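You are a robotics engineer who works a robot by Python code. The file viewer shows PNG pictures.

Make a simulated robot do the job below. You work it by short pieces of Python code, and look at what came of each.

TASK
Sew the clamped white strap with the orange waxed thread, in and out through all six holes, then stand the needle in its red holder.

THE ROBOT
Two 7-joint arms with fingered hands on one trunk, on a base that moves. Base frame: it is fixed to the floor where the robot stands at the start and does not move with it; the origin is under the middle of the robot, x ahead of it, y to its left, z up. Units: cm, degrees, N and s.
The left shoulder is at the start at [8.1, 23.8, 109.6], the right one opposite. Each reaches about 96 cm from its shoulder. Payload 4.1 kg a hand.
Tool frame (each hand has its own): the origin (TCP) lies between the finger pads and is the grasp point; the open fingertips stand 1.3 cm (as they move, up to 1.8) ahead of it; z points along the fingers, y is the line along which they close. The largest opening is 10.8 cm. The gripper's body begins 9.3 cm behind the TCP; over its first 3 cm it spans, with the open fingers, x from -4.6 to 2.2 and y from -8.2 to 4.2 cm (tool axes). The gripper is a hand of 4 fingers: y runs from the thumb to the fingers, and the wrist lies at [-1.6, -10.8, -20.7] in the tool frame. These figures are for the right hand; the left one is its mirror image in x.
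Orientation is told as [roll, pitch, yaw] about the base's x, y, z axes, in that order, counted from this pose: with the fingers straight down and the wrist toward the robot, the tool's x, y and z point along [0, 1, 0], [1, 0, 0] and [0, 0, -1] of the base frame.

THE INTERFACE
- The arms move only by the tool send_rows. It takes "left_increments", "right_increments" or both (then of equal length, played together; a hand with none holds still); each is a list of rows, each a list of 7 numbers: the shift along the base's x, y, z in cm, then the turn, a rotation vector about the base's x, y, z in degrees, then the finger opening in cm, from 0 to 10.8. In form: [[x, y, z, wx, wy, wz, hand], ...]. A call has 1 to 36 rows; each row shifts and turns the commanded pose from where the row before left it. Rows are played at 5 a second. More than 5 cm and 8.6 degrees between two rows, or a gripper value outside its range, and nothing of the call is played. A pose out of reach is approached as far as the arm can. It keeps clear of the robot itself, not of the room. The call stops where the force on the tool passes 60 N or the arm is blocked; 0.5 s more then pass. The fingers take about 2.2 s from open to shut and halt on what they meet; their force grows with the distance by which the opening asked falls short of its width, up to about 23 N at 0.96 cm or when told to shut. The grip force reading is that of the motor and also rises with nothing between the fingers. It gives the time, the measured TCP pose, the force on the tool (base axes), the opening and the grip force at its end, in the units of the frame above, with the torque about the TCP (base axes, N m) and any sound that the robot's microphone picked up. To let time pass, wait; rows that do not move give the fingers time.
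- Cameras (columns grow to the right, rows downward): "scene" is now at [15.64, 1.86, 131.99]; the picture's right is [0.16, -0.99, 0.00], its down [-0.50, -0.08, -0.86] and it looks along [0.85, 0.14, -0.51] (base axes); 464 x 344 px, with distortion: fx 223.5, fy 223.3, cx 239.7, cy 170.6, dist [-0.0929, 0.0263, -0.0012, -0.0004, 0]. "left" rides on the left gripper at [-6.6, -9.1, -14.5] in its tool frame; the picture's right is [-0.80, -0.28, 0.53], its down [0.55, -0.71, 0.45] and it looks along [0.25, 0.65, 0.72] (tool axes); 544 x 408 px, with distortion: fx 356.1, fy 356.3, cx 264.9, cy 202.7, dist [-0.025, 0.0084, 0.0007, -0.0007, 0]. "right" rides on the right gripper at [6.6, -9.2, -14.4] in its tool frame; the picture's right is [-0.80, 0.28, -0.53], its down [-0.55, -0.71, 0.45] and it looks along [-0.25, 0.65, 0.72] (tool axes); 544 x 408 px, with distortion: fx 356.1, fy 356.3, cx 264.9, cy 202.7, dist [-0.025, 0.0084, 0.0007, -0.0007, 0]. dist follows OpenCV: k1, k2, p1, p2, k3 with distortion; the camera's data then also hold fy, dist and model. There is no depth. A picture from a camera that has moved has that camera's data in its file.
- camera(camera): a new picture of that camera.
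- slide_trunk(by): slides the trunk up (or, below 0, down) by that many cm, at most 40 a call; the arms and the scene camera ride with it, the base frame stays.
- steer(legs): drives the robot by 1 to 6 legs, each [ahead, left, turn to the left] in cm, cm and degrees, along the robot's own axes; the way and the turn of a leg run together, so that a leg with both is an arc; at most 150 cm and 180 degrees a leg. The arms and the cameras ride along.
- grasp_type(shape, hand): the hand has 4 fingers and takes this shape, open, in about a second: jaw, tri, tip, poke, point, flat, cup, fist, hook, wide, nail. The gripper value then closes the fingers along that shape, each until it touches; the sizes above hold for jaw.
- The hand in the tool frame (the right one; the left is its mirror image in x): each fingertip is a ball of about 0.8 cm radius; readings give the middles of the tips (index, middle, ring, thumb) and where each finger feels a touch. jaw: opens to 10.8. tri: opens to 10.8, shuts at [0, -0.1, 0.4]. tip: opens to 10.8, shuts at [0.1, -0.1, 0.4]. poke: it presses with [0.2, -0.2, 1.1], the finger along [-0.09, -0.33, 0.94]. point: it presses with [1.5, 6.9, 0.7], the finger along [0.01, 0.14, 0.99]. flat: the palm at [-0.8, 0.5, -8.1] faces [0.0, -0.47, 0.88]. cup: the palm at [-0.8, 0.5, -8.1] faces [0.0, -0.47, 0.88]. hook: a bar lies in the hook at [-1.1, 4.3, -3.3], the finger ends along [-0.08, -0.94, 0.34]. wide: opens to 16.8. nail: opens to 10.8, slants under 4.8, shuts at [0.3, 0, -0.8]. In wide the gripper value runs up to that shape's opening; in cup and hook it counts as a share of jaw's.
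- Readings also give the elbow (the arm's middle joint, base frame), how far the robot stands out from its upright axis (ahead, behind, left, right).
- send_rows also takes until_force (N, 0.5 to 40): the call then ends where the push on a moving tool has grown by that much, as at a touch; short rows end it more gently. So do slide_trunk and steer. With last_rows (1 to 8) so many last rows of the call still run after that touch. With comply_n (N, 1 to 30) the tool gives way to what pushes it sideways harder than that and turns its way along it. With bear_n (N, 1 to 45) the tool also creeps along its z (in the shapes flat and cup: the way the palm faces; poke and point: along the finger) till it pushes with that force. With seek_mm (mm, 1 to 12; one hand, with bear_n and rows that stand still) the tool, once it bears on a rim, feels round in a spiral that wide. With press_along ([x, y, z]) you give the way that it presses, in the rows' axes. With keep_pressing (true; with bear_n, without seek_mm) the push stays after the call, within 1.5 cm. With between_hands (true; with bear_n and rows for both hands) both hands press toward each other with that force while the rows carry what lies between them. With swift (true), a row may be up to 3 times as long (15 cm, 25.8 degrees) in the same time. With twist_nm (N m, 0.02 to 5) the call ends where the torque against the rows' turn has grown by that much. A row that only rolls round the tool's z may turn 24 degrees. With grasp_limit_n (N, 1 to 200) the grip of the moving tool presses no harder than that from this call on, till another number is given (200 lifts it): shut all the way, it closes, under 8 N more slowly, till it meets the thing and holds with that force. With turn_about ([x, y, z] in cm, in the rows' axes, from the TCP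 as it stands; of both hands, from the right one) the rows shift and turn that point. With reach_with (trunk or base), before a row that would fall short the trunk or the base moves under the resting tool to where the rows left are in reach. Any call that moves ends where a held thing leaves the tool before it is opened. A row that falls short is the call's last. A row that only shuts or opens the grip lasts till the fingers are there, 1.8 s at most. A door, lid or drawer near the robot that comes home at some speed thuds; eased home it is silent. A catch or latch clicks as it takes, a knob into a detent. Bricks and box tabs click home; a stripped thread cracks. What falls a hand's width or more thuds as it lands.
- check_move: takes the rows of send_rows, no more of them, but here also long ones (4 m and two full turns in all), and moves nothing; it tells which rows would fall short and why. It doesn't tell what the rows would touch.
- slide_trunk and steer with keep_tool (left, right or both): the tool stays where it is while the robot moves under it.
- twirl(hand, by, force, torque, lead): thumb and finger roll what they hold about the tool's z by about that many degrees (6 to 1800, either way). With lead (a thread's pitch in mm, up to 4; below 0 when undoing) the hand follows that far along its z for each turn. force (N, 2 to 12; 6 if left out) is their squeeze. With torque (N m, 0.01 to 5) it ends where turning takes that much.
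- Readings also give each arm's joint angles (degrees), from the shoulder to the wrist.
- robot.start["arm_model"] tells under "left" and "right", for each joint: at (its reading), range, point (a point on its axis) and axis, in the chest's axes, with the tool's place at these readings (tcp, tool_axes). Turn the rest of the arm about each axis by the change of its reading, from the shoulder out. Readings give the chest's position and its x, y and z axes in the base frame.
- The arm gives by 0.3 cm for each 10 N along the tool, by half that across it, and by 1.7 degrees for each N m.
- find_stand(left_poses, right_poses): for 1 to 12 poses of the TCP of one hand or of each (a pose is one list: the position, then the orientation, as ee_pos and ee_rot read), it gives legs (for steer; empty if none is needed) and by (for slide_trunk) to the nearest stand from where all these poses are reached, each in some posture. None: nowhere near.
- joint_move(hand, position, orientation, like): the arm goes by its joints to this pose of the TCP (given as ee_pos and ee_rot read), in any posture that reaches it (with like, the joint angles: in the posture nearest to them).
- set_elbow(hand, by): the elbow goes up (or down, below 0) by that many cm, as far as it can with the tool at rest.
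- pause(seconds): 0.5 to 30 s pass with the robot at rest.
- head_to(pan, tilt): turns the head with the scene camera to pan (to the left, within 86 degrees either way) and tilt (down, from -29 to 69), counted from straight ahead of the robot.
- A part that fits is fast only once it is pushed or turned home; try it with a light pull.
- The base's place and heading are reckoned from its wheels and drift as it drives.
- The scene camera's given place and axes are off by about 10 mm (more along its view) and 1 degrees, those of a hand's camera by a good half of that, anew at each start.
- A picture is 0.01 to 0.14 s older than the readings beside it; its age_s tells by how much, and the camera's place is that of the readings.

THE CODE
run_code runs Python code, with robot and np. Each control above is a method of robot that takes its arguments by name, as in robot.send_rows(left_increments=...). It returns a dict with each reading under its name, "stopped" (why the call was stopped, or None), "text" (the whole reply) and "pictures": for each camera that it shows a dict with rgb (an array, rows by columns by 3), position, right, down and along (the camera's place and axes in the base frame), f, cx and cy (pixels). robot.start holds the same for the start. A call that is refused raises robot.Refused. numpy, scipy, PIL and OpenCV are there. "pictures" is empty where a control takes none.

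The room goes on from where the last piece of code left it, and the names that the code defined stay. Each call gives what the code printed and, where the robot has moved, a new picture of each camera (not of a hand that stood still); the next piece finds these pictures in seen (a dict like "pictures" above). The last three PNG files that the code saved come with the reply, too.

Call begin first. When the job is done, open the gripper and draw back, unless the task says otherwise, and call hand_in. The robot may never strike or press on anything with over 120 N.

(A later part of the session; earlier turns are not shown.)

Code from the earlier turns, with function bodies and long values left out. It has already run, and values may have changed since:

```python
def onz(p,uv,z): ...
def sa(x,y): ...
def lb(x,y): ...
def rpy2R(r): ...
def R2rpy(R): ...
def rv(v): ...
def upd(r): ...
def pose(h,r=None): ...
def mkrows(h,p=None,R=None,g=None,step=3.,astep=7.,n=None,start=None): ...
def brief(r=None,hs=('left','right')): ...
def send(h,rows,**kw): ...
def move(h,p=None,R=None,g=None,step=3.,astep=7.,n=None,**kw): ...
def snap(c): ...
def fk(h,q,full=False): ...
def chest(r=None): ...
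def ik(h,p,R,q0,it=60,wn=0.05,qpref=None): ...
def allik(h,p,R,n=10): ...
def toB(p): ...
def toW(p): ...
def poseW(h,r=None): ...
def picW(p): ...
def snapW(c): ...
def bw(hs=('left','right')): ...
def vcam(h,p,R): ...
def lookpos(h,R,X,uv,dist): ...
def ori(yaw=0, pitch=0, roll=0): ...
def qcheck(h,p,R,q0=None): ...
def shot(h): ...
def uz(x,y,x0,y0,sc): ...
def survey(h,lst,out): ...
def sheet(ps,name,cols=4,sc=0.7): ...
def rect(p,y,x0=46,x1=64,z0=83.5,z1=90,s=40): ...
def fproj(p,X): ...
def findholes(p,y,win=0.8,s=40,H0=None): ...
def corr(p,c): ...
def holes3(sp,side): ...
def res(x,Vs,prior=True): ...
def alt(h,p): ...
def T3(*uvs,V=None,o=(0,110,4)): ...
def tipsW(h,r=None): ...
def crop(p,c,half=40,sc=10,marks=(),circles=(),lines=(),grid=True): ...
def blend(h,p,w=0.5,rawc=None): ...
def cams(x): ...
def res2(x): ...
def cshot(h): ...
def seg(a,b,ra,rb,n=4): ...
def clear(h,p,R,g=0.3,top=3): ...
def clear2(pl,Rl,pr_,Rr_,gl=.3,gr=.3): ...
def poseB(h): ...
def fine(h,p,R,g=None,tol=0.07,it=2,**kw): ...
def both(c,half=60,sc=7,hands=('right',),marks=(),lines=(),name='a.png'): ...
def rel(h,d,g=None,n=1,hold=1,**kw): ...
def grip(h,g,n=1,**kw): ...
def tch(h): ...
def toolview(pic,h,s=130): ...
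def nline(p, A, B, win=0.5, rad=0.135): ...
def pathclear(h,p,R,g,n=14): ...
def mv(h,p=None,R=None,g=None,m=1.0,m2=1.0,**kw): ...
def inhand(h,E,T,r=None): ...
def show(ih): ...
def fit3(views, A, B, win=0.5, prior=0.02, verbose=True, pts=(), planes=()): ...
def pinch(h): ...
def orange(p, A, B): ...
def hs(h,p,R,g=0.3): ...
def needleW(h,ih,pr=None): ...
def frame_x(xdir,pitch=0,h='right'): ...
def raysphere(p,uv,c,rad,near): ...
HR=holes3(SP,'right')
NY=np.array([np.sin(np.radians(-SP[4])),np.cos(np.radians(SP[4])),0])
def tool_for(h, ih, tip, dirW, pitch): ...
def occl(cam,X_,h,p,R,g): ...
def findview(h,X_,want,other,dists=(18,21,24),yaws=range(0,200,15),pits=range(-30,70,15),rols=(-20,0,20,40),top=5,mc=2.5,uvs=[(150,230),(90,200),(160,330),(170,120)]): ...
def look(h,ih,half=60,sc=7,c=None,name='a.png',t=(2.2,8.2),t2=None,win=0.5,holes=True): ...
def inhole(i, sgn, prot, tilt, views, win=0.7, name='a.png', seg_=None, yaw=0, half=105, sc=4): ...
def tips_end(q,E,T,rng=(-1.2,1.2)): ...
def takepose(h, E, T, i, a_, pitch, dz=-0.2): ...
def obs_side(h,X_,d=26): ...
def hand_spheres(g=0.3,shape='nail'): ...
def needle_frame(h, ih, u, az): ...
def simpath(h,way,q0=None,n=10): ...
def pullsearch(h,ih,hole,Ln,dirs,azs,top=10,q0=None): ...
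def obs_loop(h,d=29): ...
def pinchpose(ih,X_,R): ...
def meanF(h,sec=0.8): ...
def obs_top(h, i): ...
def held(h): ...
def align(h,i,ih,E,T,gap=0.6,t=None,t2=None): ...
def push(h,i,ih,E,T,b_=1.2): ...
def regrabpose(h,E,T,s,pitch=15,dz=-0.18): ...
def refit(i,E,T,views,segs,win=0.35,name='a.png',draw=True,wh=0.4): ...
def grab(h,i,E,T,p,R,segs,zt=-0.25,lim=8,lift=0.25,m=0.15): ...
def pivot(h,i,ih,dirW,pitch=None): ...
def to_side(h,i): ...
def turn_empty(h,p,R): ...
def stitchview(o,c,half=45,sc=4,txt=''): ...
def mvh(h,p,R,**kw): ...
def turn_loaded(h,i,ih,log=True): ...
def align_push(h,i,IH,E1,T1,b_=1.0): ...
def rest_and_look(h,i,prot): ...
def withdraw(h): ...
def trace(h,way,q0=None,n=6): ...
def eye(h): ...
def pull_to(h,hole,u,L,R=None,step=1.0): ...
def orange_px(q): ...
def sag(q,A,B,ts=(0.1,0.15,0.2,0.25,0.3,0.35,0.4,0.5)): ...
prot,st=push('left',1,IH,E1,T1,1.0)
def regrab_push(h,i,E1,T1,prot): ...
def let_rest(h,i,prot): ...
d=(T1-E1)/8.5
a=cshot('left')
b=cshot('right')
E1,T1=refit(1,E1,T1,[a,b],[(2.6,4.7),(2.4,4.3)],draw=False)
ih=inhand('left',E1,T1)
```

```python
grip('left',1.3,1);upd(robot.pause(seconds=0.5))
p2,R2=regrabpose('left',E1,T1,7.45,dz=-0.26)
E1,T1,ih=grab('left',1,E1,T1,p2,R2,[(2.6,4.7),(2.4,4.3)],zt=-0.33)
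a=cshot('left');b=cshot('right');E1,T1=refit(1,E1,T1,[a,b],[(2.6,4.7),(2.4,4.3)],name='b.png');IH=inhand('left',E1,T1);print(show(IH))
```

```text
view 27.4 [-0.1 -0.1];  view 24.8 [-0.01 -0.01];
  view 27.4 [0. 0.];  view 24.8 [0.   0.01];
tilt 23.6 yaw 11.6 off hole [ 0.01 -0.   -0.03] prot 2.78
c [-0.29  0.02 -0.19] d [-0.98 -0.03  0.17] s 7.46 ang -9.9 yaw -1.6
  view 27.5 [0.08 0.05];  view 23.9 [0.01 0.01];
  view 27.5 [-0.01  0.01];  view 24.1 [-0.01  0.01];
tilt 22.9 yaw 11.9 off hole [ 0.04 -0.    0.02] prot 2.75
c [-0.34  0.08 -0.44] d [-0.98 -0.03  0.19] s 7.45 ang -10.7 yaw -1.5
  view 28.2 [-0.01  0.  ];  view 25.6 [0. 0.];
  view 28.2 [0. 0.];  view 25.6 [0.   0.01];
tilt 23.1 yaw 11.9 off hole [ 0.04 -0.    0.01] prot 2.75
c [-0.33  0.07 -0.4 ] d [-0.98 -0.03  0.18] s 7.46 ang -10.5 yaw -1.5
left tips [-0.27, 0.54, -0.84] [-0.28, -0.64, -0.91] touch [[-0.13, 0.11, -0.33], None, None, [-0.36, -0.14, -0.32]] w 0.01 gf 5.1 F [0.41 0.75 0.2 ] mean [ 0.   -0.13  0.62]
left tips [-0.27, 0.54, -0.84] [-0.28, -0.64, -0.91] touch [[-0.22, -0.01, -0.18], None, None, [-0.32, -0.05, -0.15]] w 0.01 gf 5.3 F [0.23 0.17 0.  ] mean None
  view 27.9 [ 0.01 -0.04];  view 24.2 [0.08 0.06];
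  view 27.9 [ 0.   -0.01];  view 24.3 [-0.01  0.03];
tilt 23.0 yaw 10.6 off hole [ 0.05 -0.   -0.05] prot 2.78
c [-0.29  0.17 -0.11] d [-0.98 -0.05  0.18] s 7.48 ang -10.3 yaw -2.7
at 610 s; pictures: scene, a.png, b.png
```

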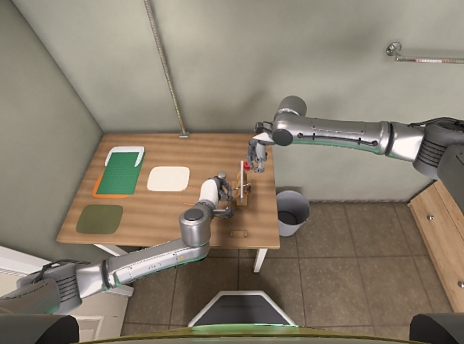

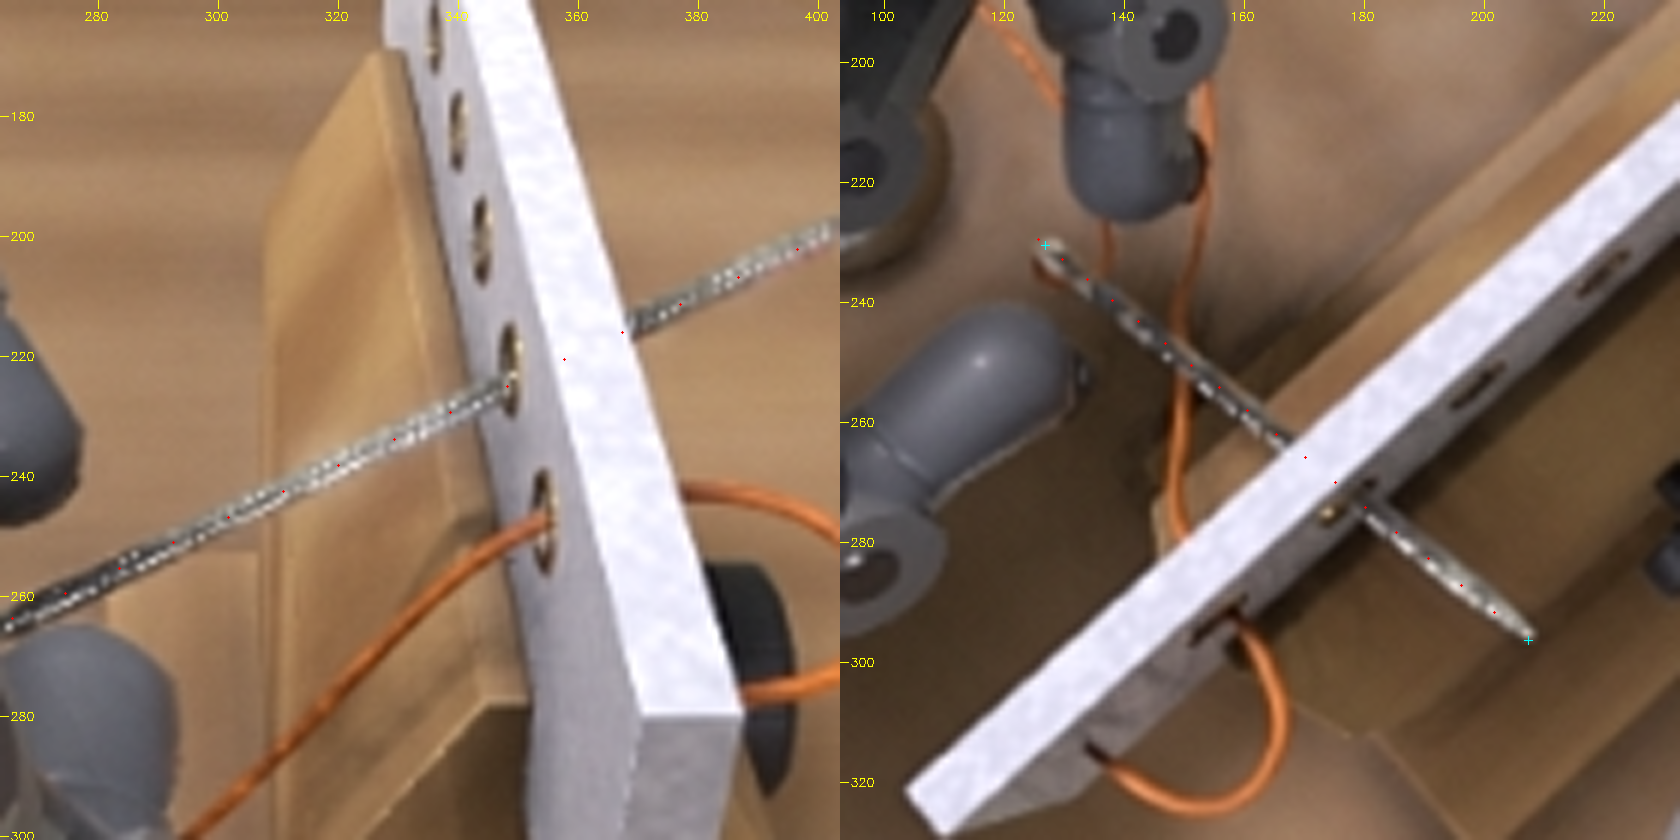

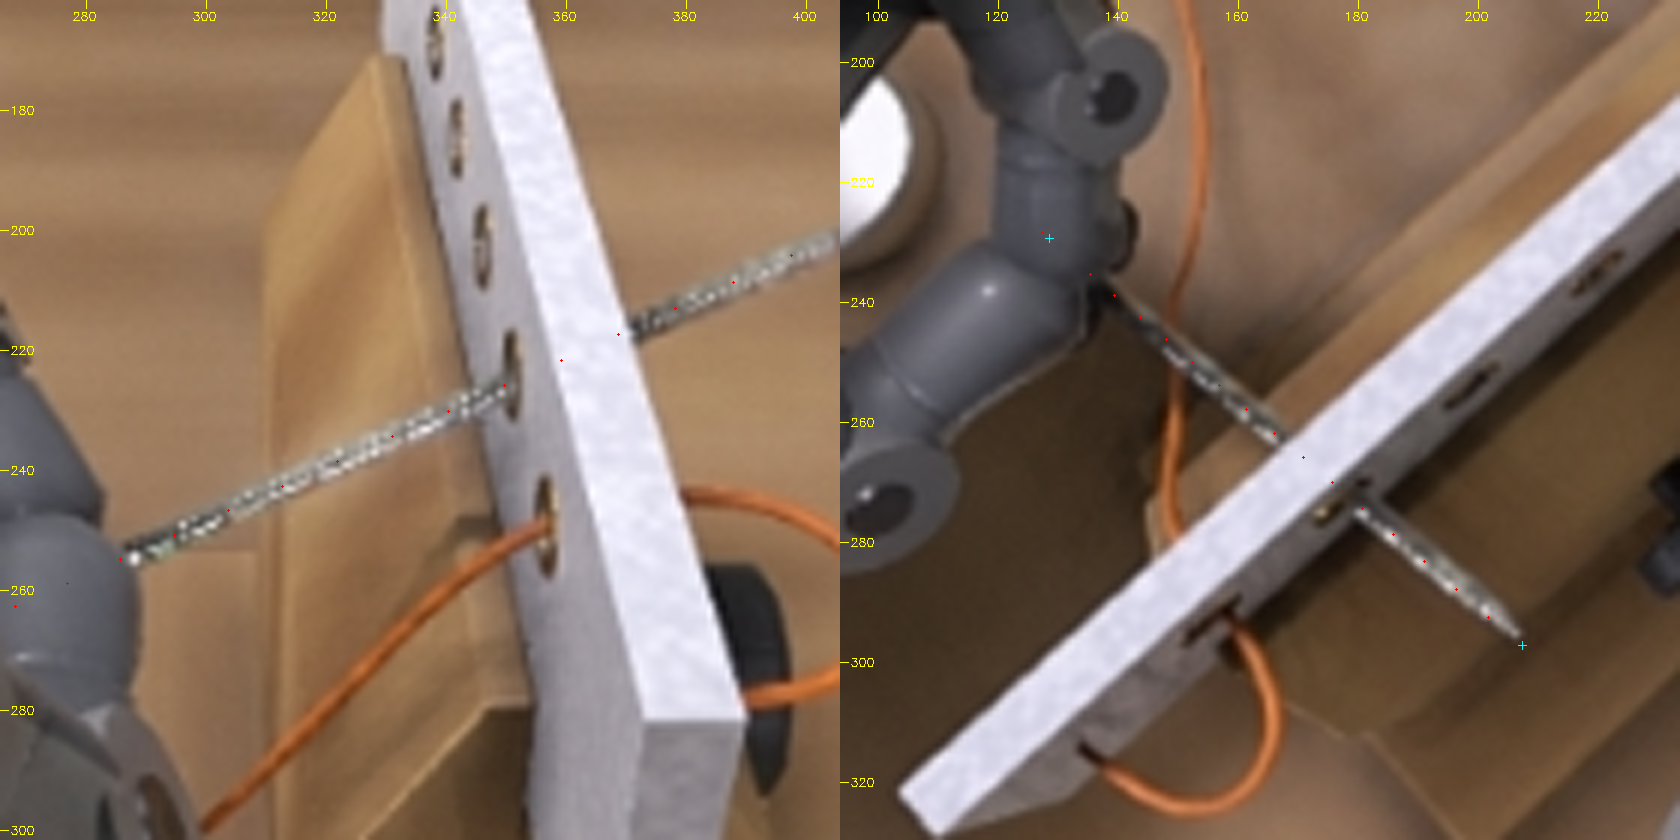

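```python
def level_push(h,i,IH,prot):
    o='left' if h=='right' else 'right';sgn=1 if h=='right' else -1
    t1=8.5-prot-1.0;segs=[(2.6,t1),(2.4,t1-0.4)]
    r=pivot(h,i,IH,sgn*NY);E1,T1=needleW(h,IH)
    a=cshot(h);b=cshot(o);E1,T1=refit(i,E1,T1,[a,b],segs,name='b.png');IH=inhand(h,E1,T1);print(show(IH))
    assert abs((T1-E1)@NY)/8.5>0.99
    prot,st=push(h,i,IH,E1,T1,1.0);print(prot,st);assert not st
    return IH,prot
IH,prot=level_push('left',1,IH,2.76)
E1,T1=let_rest('left',1,prot)
```

```text
view 27.5 [-0.09 -0.11];  view 23.6 [0.03 0.08];
  view 27.5 [ 0.   -0.01];  view 23.7 [-0.01  0.03];
tilt -0.2 yaw 0.1 off hole [ 0.07 -0.   -0.05] prot 2.62
c [-0.26  0.14  0.01] d [-0.98 -0.05  0.19] s 7.48 ang -10.7 yaw -2.6
left tips [-0.27, 0.54, -0.84] [-0.31, -0.48, -1.0] touch [[-0.21, 0.1, -0.17], None, None, [-0.15, -0.01, -0.22]] w 0.01 gf 7.8 F [-0.03 -0.9   0.2 ] mean None
protrusion 5.820692360730866
5.820692360730866 None
left tips [-0.2, 1.51, -0.67] [-0.04, -1.6, -0.78] touch None w 1.3 gf 0.1 F [-0.1   0.01 -0.1 ] mean [-0.12  0.16 -0.2 ]
  view 26.9 [-0.11 -0.08];  view 25.7 [-0.03 -0.05];
  view 26.8 [-0.01  0.  ];  view 25.7 [0. 0.];
tilt -22.9 yaw -0.1 off hole [-0.04  0.   -0.08]
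at 617 s; pictures: scene, left, b.png, a.png
```

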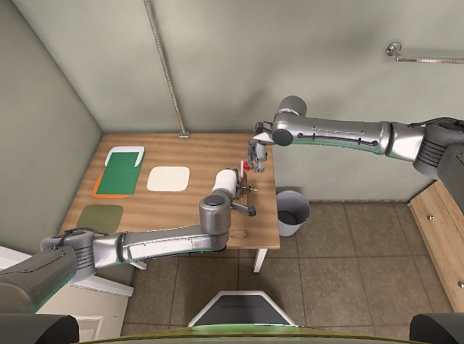

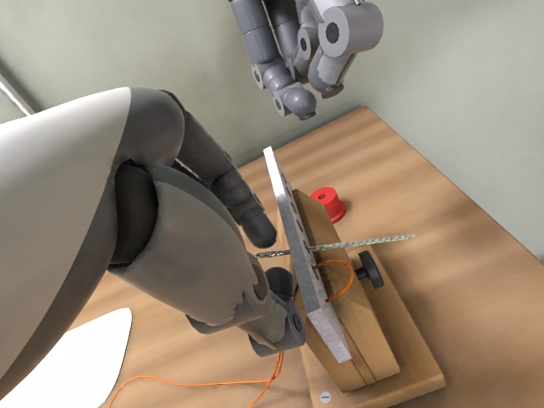

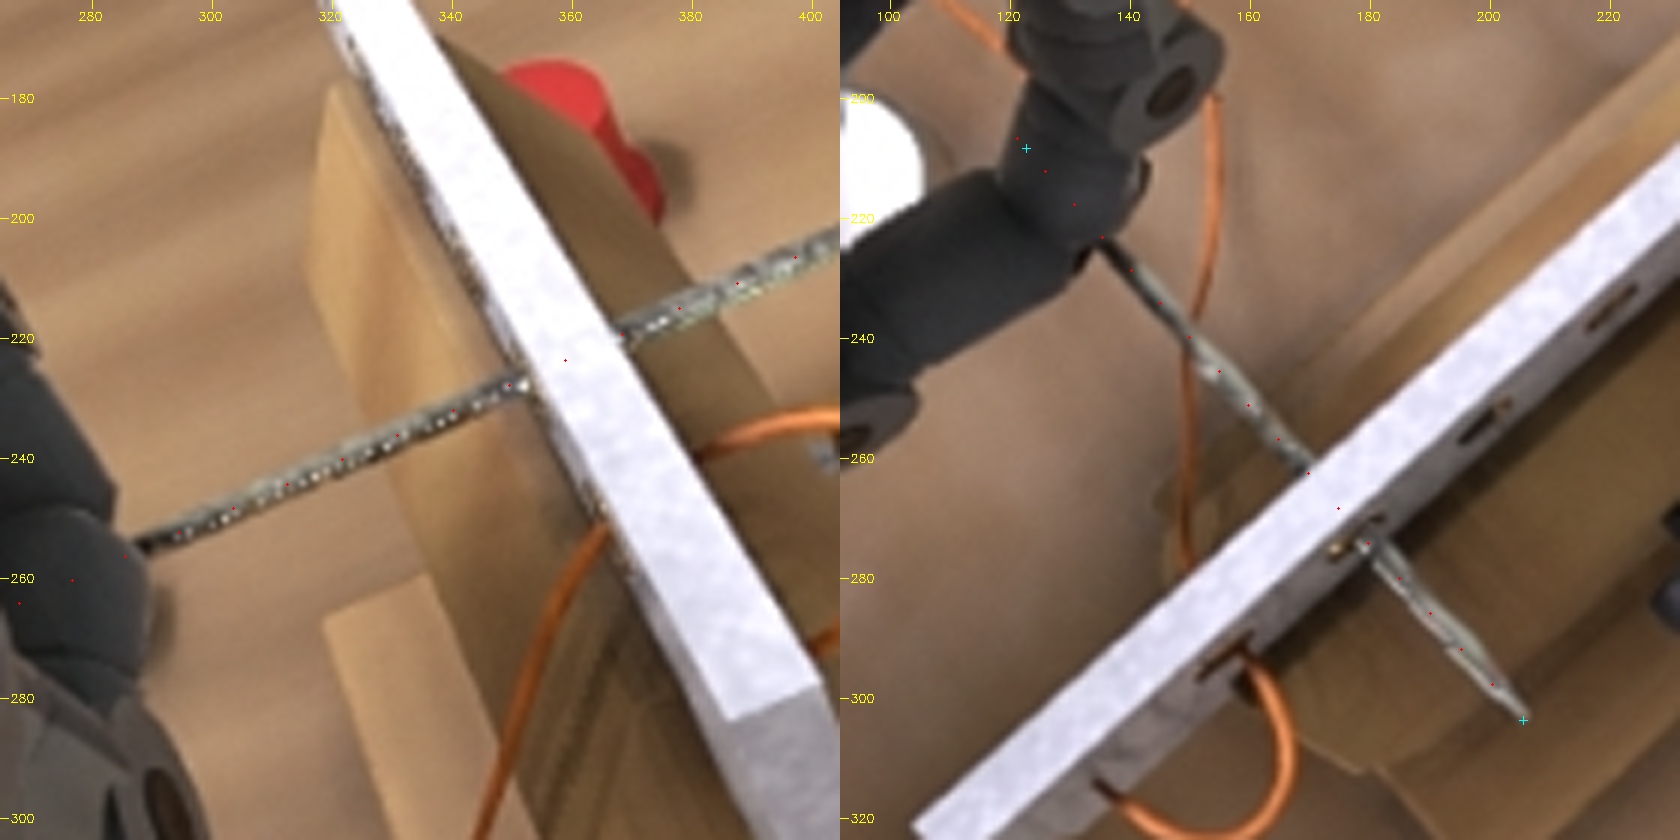

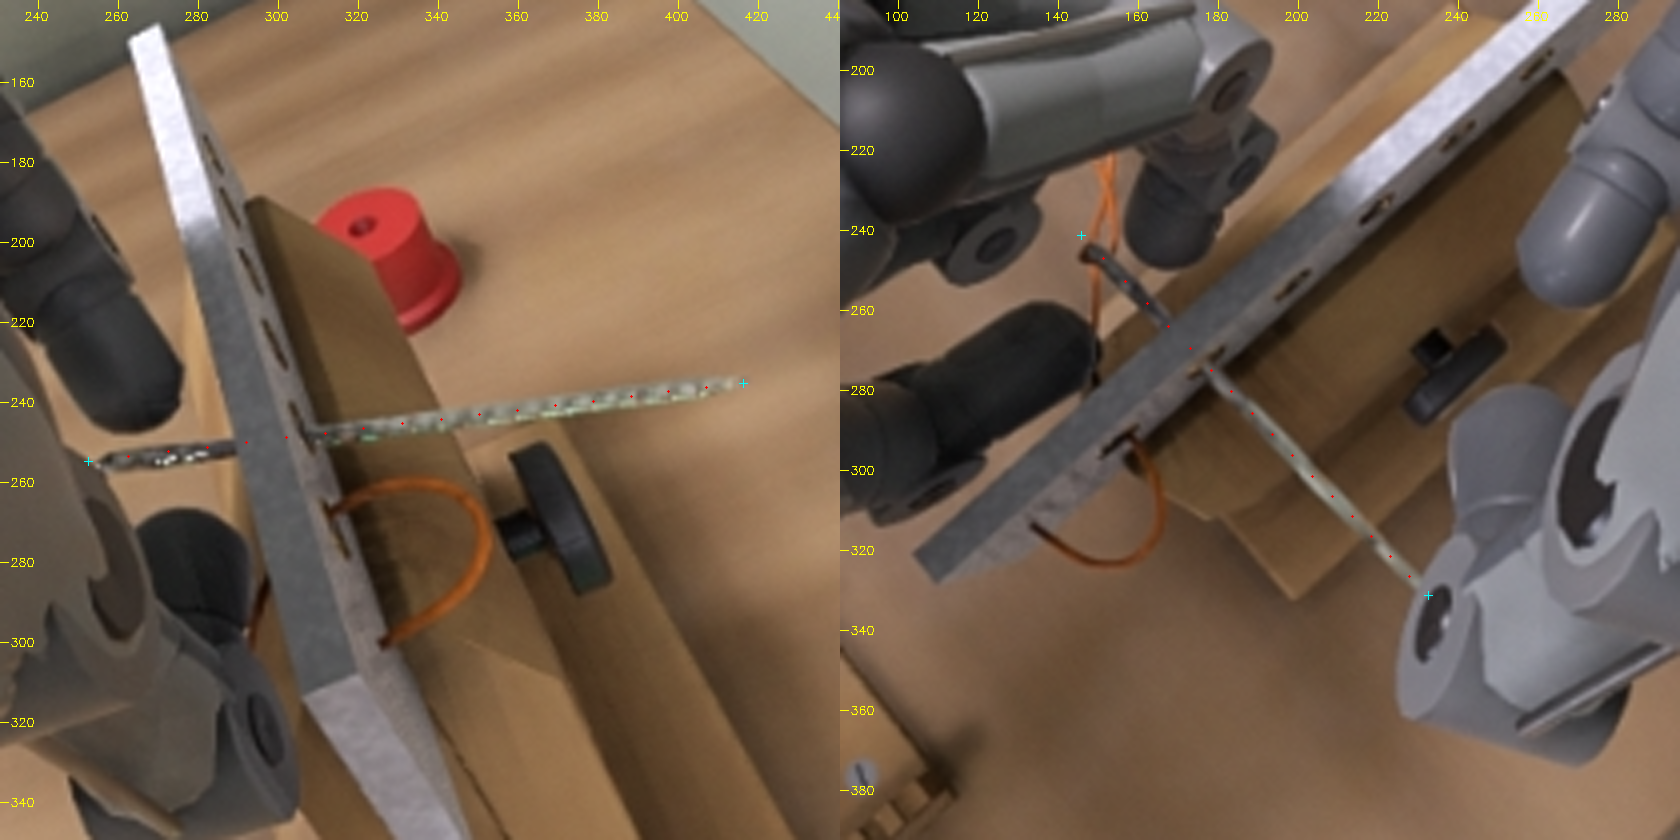

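```python
def approach_take(h,i,E1,T1,a_=1.3,pitch=-4):
    o='left' if h=='right' else 'right'
    if abs(poseW(o)[0][1])<3: withdraw(o)
    pt,Rt,s_=takepose(h,E1,T1,i,a_,pitch,dz=-0.18);print(pt,s_,clear(h,pt,Rt,1.3))
    ptu=pt-2.2*Rt[:,2]
    turn_empty(h,ptu,Rt);to_side(o,i)
    mv(h,ptu,Rt,step=1.5,m=0.3);fine(h,ptu,Rt,it=1)
    a=cshot(h);b=cshot(o);E1,T1=refit(i,E1,T1,[a,b],[(5.6,8.1),(4.2,8.1)]);print(show(inhand(h,E1,T1)));bw()
    return E1,T1
E1,T1=approach_take('right',1,E1,T1,1.4)
```

```text
[52.87 -1.72 86.37] 4.094633348430203 [(0.21, 'strap'), (0.35, 'clampT'), (1.63, 'clamp')]
  view 28.0 [-0.14 -0.14];  view 21.0 [0.05 0.13];
  view 28.0 [-0.02  0.01];  view 21.1 [-0.01  0.01];
tilt -21.7 yaw -0.8 off hole [-0.08  0.   -0.03] prot 5.66
c [-0.08 -0.02  1.84] d [ 0.99 -0.01  0.17] s 4.50 ang 9.7 yaw -0.5
t 631.1 stopped: None
  left [42.95  4.84 86.59] [-25.4 -37.2  31.3] F [0.06 1.1  0.3 ] w 1.48 gf 0.1 q [5.8, 21.9, -77.7, 95.0, -68.4, -85.1, 125.1] el [ 11.7   35.29 100.11]
  right [52.63 -2.13 88.6 ] [-12.1   3.4 176.3] F [0.03 0.2  0.3 ] w 1.3 gf 0.0 q [61.7, 26.5, -76.5, 83.1, 103.1, -80.7, -118.5] el [ 42.93 -31.66 122.06]
  >> ["right joints allow a turn about the tool's z of: [210.0, -160.0]"]
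at 631 s; pictures: scene, right, left, a.png
```

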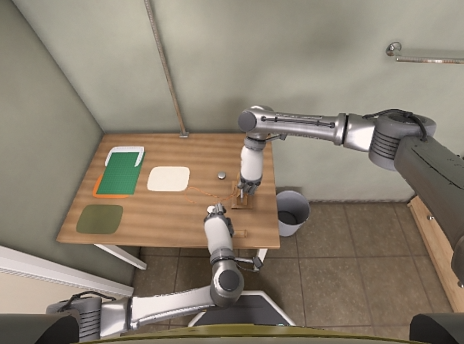

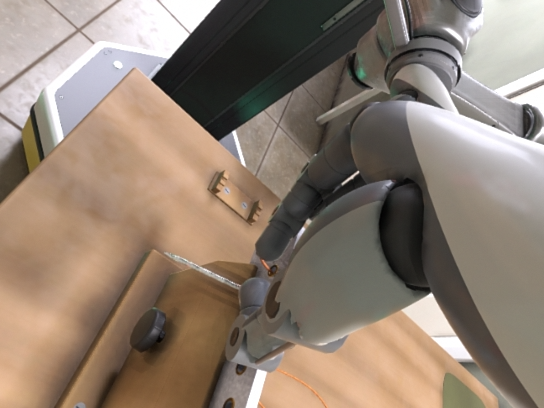

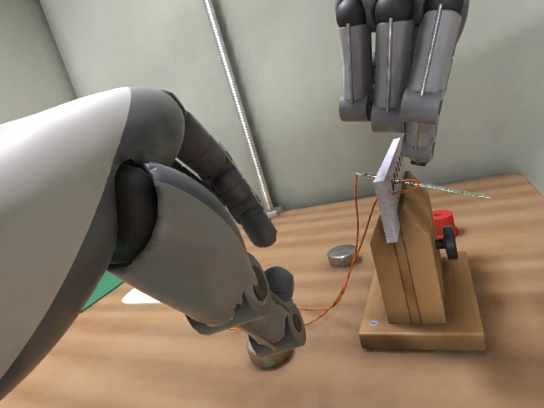

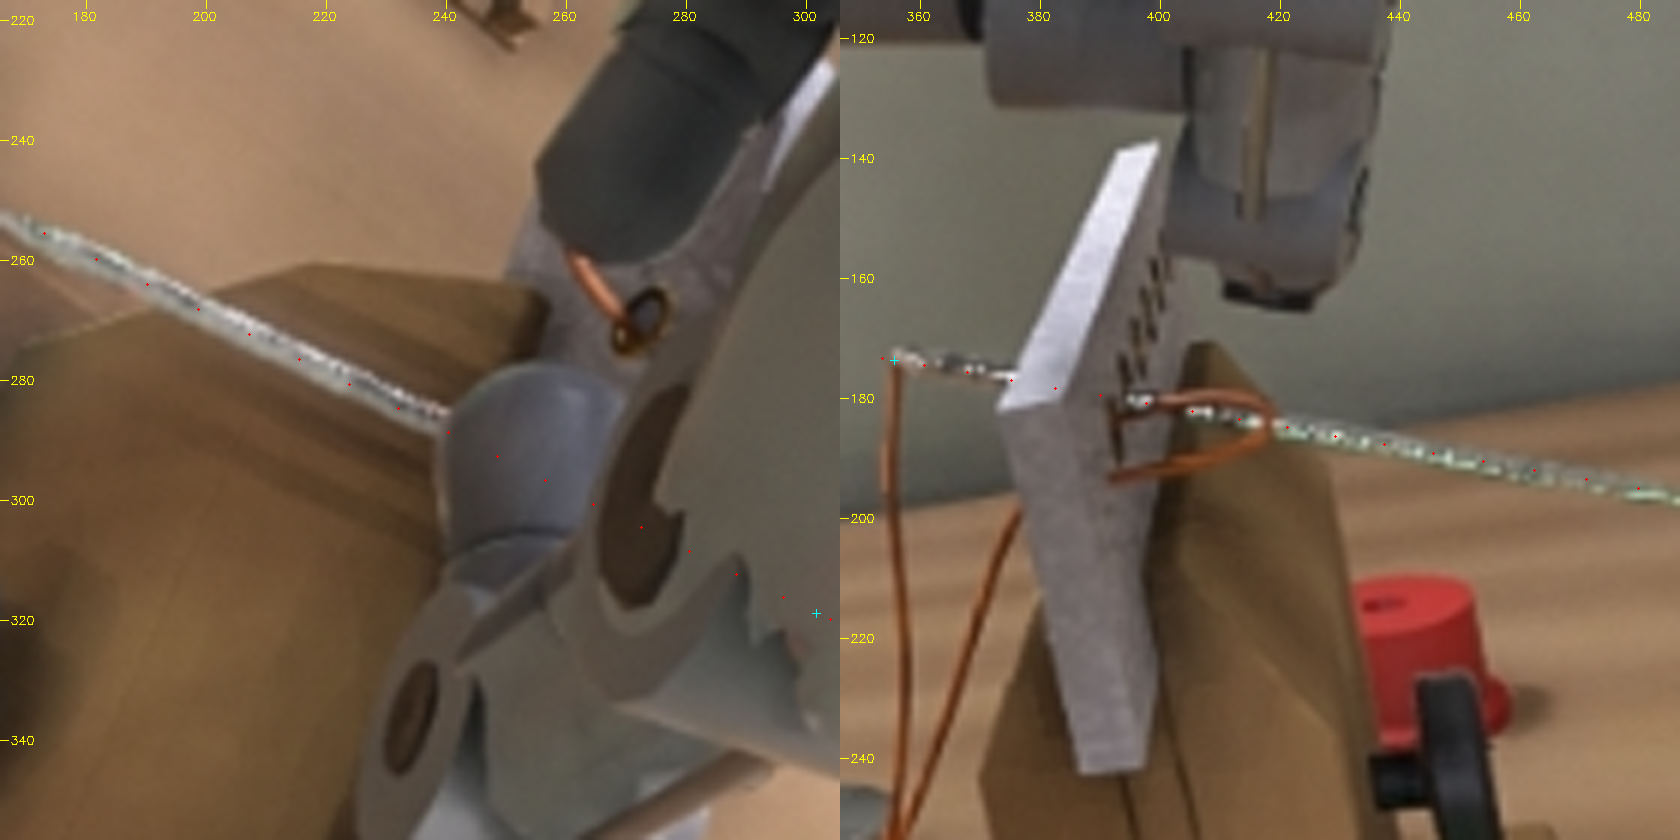

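```python
def take(h,i,E1,T1,a_=1.3,pitch=-4,zt=-0.28):
    o='left' if h=='right' else 'right'
    pt,Rt,s_=takepose(h,E1,T1,i,a_,pitch,dz=-0.18);t0=8.5-s_+1.3
    E1,T1,ih=grab(h,i,E1,T1,pt,Rt,[(t0,8.1),(t0,8.1)],zt=zt,m=0.1)
    a=cshot(h);b=cshot(o);E1,T1=refit(i,E1,T1,[a,b],[(t0,8.1),(t0,8.1)]);IH=inhand(h,E1,T1);print(show(IH))
    return IH,E1,T1
IH,E1,T1=take('right',1,E1,T1,1.6)
```

```text
view 28.0 [0.05 0.09];  view 22.5 [-0.01 -0.01];
  view 28.1 [-0.01  0.01];  view 22.5 [-0.01  0.01];
tilt -22.2 yaw -0.4 off hole [-0.04  0.   -0.02] prot 5.66
c [ 0.27  0.05 -0.22] d [ 0.98 -0.03  0.21] s 3.83 ang 12.1 yaw -1.8
right tips [0.29, 0.35, -0.84] [0.2, -0.64, -0.91] touch [[0.23, -0.04, -0.25], None, None, [0.24, -0.09, -0.08]] w 0.0 gf 7.9 F [0.72 0.1  0.7 ] mean [ 0.03  0.02 -0.02]
right tips [0.24, 0.35, -0.72] [0.25, -0.63, -0.88] touch [[0.09, 0.0, -0.13], None, None, [0.08, -0.1, -0.1]] w 0.0 gf 7.7 F [ 1.01  1.37 -0.6 ] mean None
  view 27.3 [ 0.   -0.05];  view 22.6 [0.2  0.29];
  view 27.3 [0. 0.];  view 22.5 [0. 0.];
tilt -19.5 yaw -0.0 off hole [ 0.01 -0.    0.  ] prot 5.67
c [ 0.25 -0.01 -0.13] d [ 0.99 -0.04  0.16] s 3.66 ang 9.5 yaw -2.4
at 635 s; pictures: scene, right, a.png
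```

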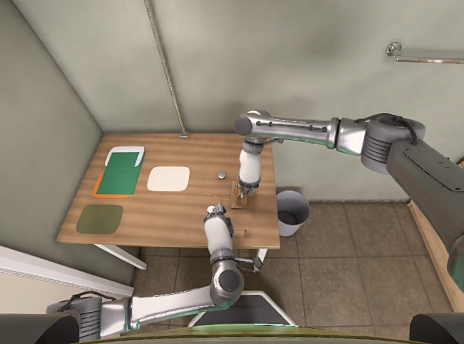

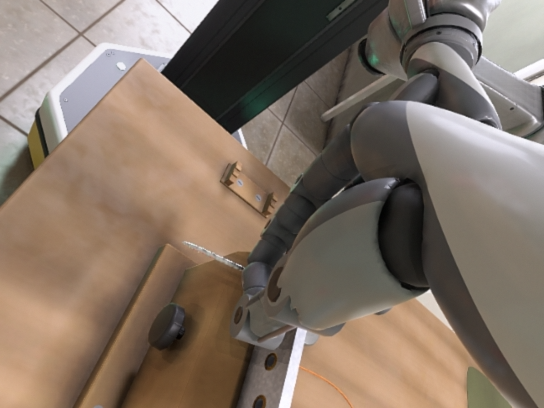

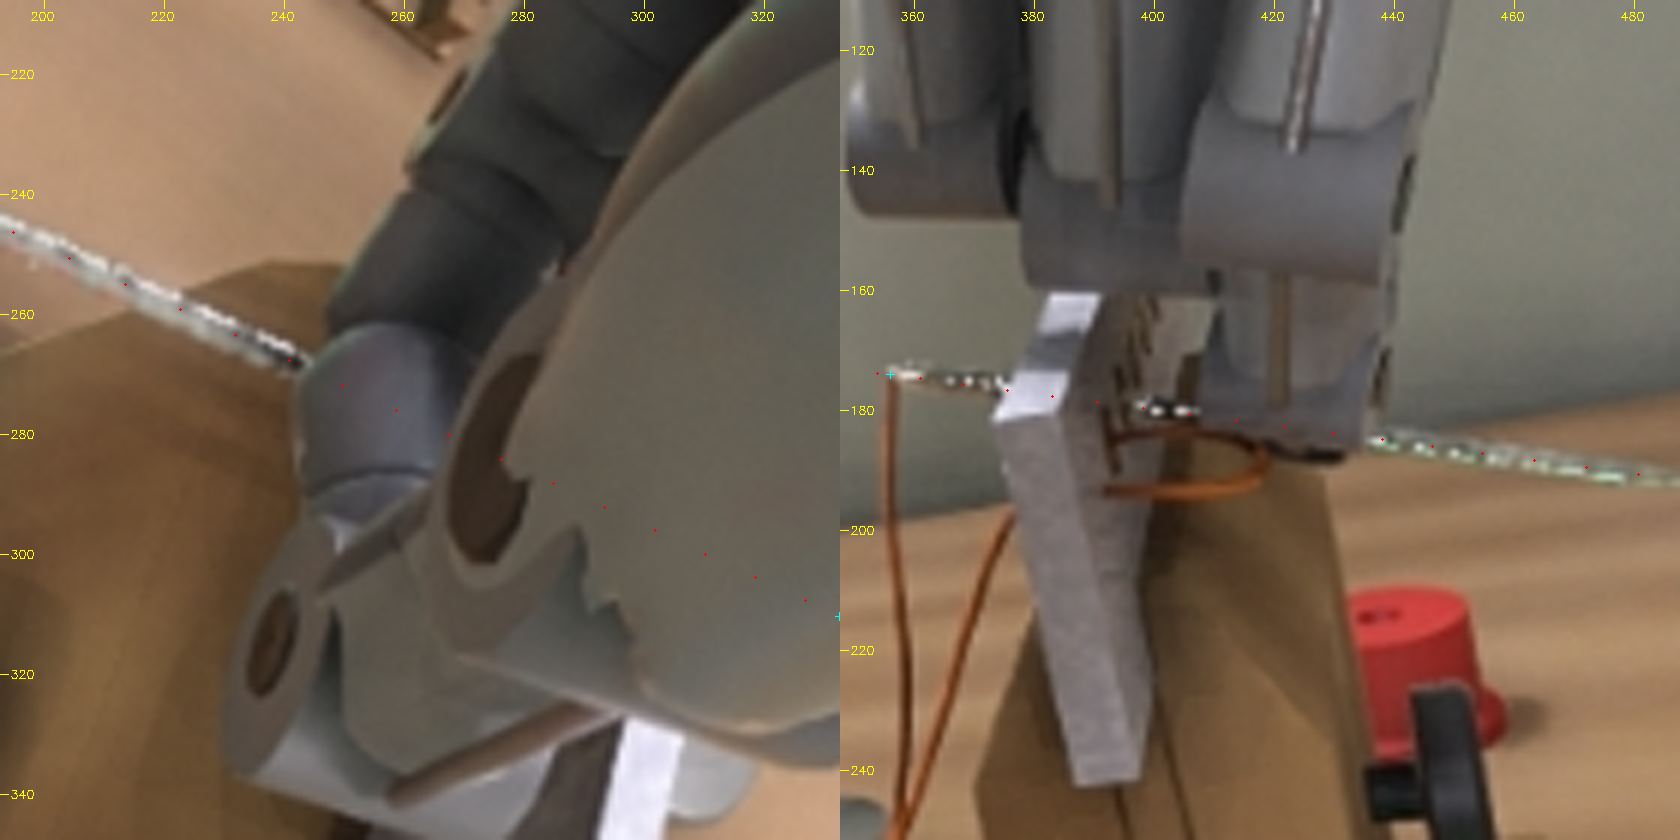

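```python
def draw_out(h,i,IH,tilt=None):
    sg=1 if h=='left' else -1
    if tilt is not None: pivot(h,i,IH,sg*NY*np.cos(np.radians(tilt))+[0,0,np.sin(np.radians(tilt))])
    E,T=needleW(h,IH);d=(T-E)/8.5;p,R=poseW(h)
    print([clear(h,p+d*t,R,0.3,1)[0] for t in (0,0.7,1.4,2.1,2.8,3.5,4.2)])
    r=rel(h,d*4.2,n=10,until_force=2.5);held(h);tch(h);assert not r['stopped']
E,T=needleW('right',IH);d=(T-E)/8.5;p,R=poseW('right')
print([clear('right',p+d*t,R,0.3,1)[0] for t in (0,0.7,1.4,2.1,2.8,3.5,4.2)])
draw_out('right',1,IH,-14)
IH,E1,T1,a,b=look('right',IH,half=80,sc=5,c=HR[1],t=(6.0,8.1),t2=(0.6,3.6))
```

```text
[(0.53, 'strap'), (0.83, 'strap'), (1.08, 'strap'), (1.06, 'strap'), (1.28, 'strap'), (1.66, 'strap'), (2.16, 'strap')]
[(0.53, 'strap'), (0.7, 'strap'), (1.1, 'strap'), (1.08, 'strap'), (1.19, 'strap'), (1.49, 'strap'), (1.94, 'strap')]
right tips [0.24, 0.35, -0.72] [0.25, -0.63, -0.88] touch [[0.2, 0.02, -0.2], None, None, [0.24, -0.11, -0.14]] w 0.0 gf 8.0 F [ 1.   -0.05 -0.5 ] mean None
  view 27.3 [0.05 0.08];  view 17.0 [-0.4  0. ];
  view 27.3 [0.01 0.  ];  view 17.2 [-0.02  0.06];
c [ 0.24 -0.08 -0.24] d [ 0.99 -0.12  0.06] s 3.65 ang 3.6 yaw -7.1 tip [ 52.95 -10.16  85.64] dir [ 0.06 -0.99 -0.14]
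at 638 s; pictures: scene, right, a.png
```

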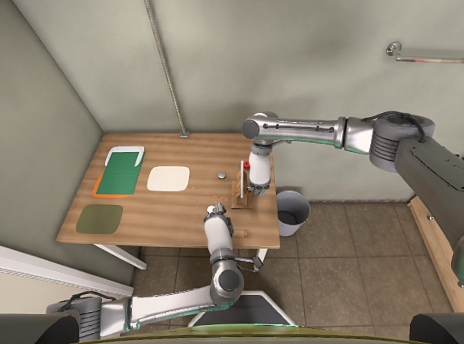

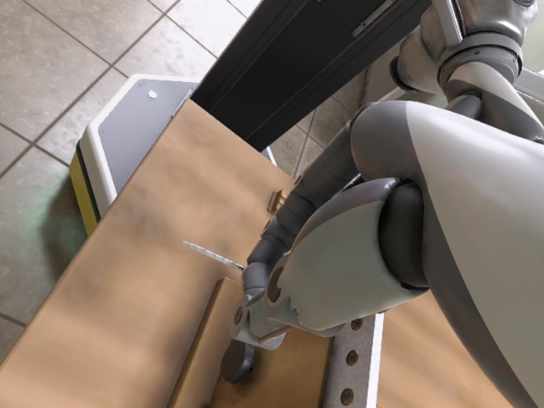

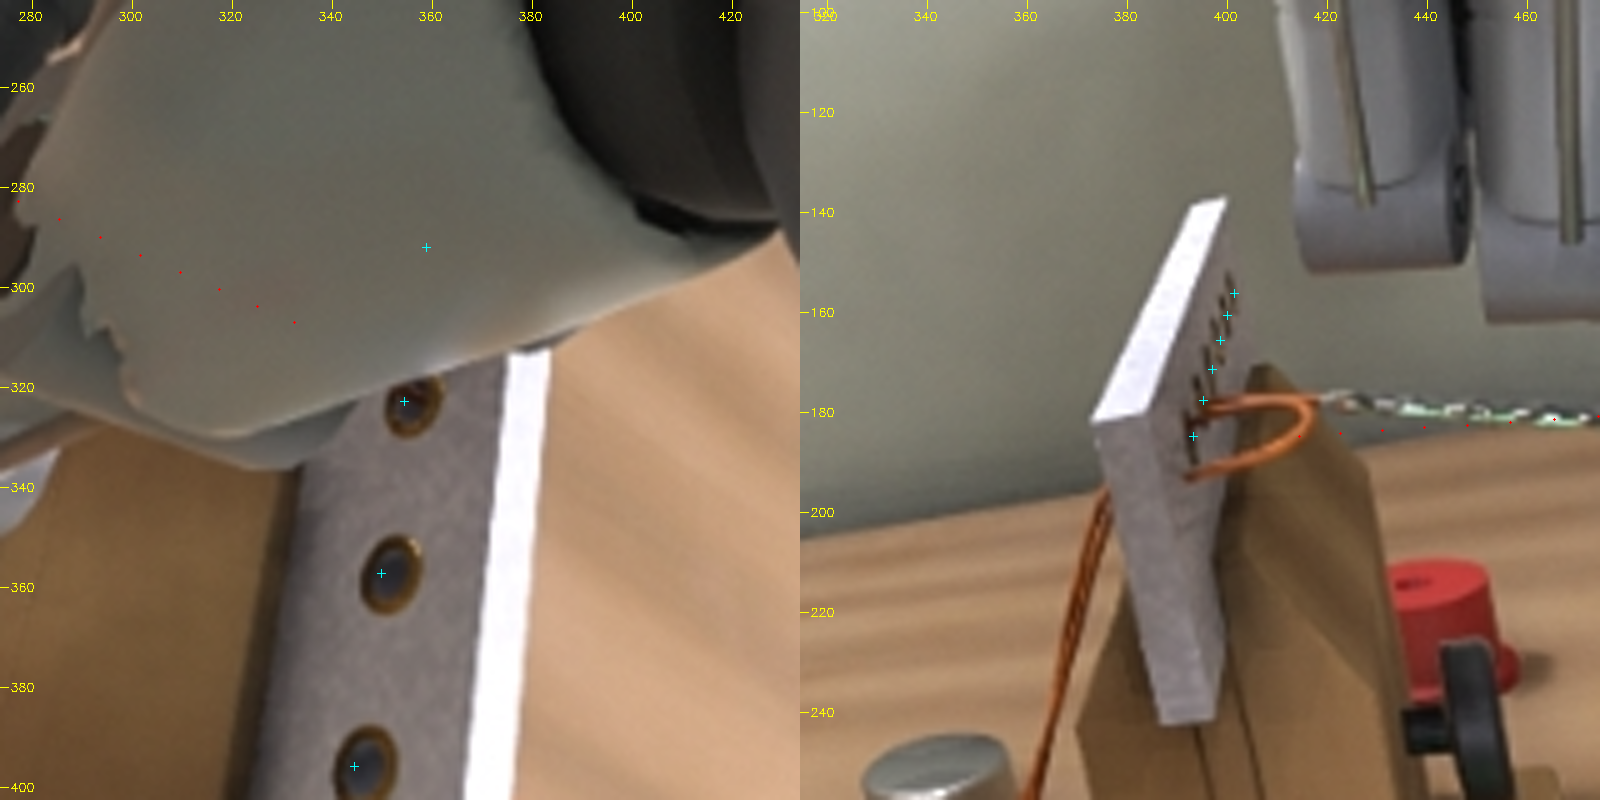

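```python
IH=dict(c=np.array([0.25,-0.01,-0.13]),d=np.array([0.986,-0.04,0.164]),s=3.66,ang=9.5,yaw=-2.4)
mv('left',[44,14,93],ori(10,30,15),step=2.5);po,Ro=obs_loop('left',26);mv('left',po+[-2,-0.3,0.5],Ro,step=2.5)
h='right'
mvh(h,[53,-10,90],poseW(h)[1])
turn_loaded(h,1,IH)
ims=[];cc=np.array([52.5,1.0,84.5])
ims.append(stitchview('left',cc,half=90,sc=3,txt='%.1f'%np.linalg.norm(eye(h)-HR[1])))
mvh(h,[58,-14,105],ori(5,30,0));ims.append(stitchview('left',cc,half=90,sc=3,txt='%.1f'%np.linalg.norm(eye(h)-HR[1])))
mvh(h,[64,-16,119],ori(5,52,0));ims.append(stitchview('left',cc,half=90,sc=3,txt='%.1f'%np.linalg.norm(eye(h)-HR[1])));tch(h);bw()
sheet(ims,'a.png',3,1)
```

```text
170 [64.1, 43.3, -80.2, 101.8, 97.0, -80.6, -102.7] 8.0
130 [60.1, 46.7, -76.6, 105.5, 93.1, -65.9, -65.9] 7.6
90 [54.9, 49.8, -76.3, 112.5, 73.1, -54.5, -18.6] 7.6
45 [39.3, 48.1, -68.1, 118.2, 36.9, -59.9, 34.4] 7.8
5 [21.5, 35.8, -61.1, 116.6, -3.6, -75.9, 69.6] 7.9
right tips [0.51, 0.4, -0.73] [0.26, -0.44, -0.79] touch [[0.33, 0.06, -0.17], None, None, [0.35, -0.12, -0.16]] w 0.0 gf 8.4 F [ 0.03  0.2  -0.3 ] mean None
t 662.3 stopped: None
  left [54.08 11.19 89.46] [ -5.6 -25.  -42.7] F [-0.47 -0.44  0.3 ] w 1.48 gf 0.1 q [25.4, 52.3, -69.5, 100.5, -32.7, -9.4, 88.7] el [ 22.98  51.11 114.36]
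  right [ 63.88 -15.86 118.99] [ -0.2 -51.8   5.2] F [ 0.03  0.2  -0.3 ] w 0.0 gf 8.4 q [27.5, 43.8, -48.1, 125.4, -31.9, -63.6, 75.7] el [ 25.99 -47.45 111.81]
  >> ["right joints allow a turn about the tool's z of: [110.0, -130.0]"]
at 662 s; pictures: scene, right, left, a.png
```

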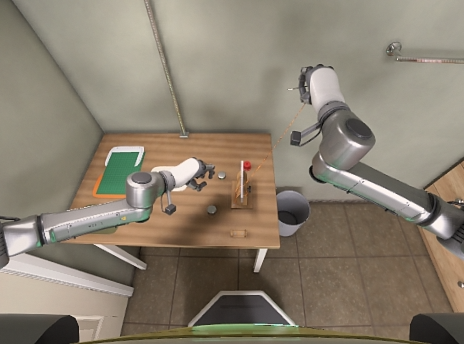

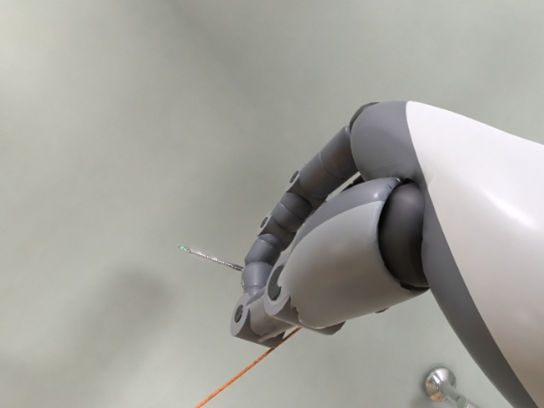

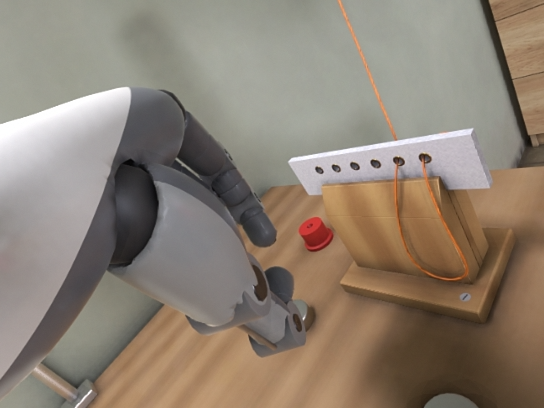

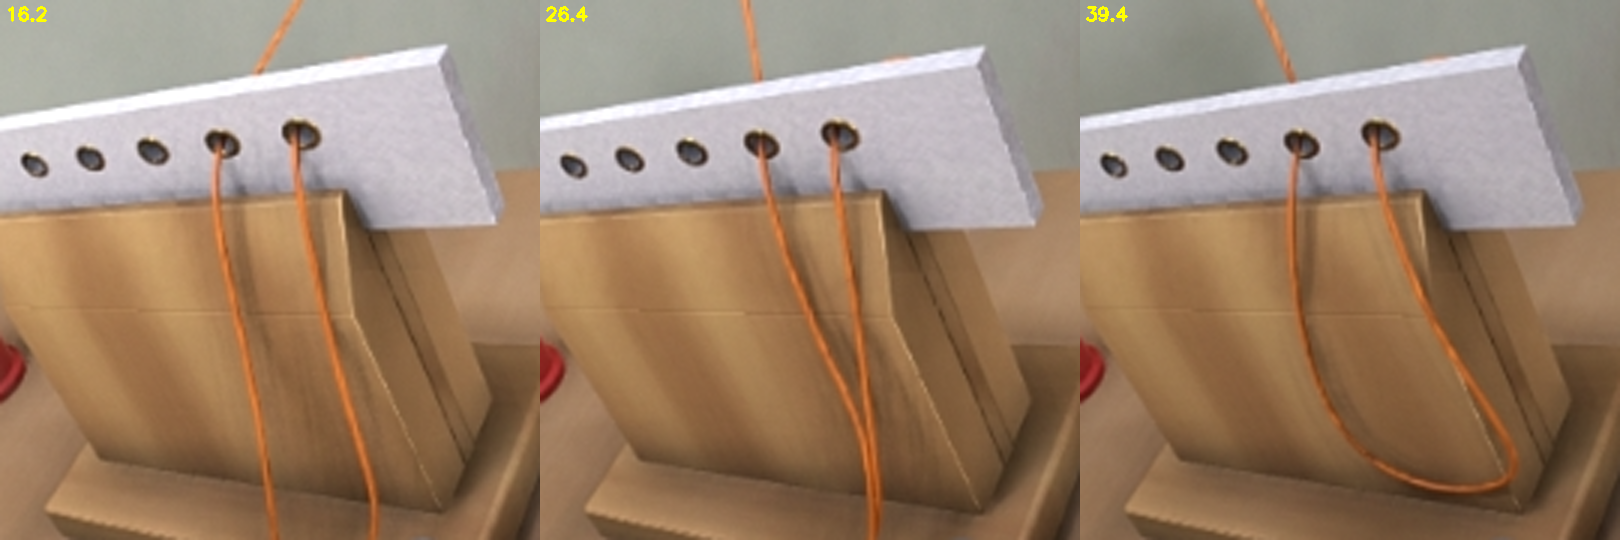

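```python
USR=np.array([20,-24,50.6]);ims=[];cc=np.array([52.2,1.0,86.0])
for L,pit in [(46,60),(50,65),(53,69)]:
    Lr=pull_to('right',HR[1],USR,L,ori(5,pit,0),step=1.0 if L<50 else 0.5);ims.append(stitchview('left',cc,half=60,sc=4,txt='%.1f'%Lr))
def obs_seam(h,X_,d=27):
    sg=1 if h=='right' else -1;R=ori(15*sg,-30,20*sg);u=(130,230) if sg>0 else (399.8,230)
    return lookpos(h,R,X_,u,d),R
po,Ro=obs_seam('left',np.array([51.8,-0.3,87.4]));print(po,clear('left',po,Ro,1.4))
mv('left',po+[0,3,1],Ro,step=2);mv('left',po,Ro,step=2)
ims.append(stitchview('left',np.array([51.8,0,87.4]),half=60,sc=4,txt='top'))
sheet(ims,'a.png',2,1)
```

```text
[56.3   8.64 94.24] [(8.09, 'strap'), (9.53, 'clampT'), (9.99, 'clamp')]
at 674 s; pictures: scene, right, left, a.png
```

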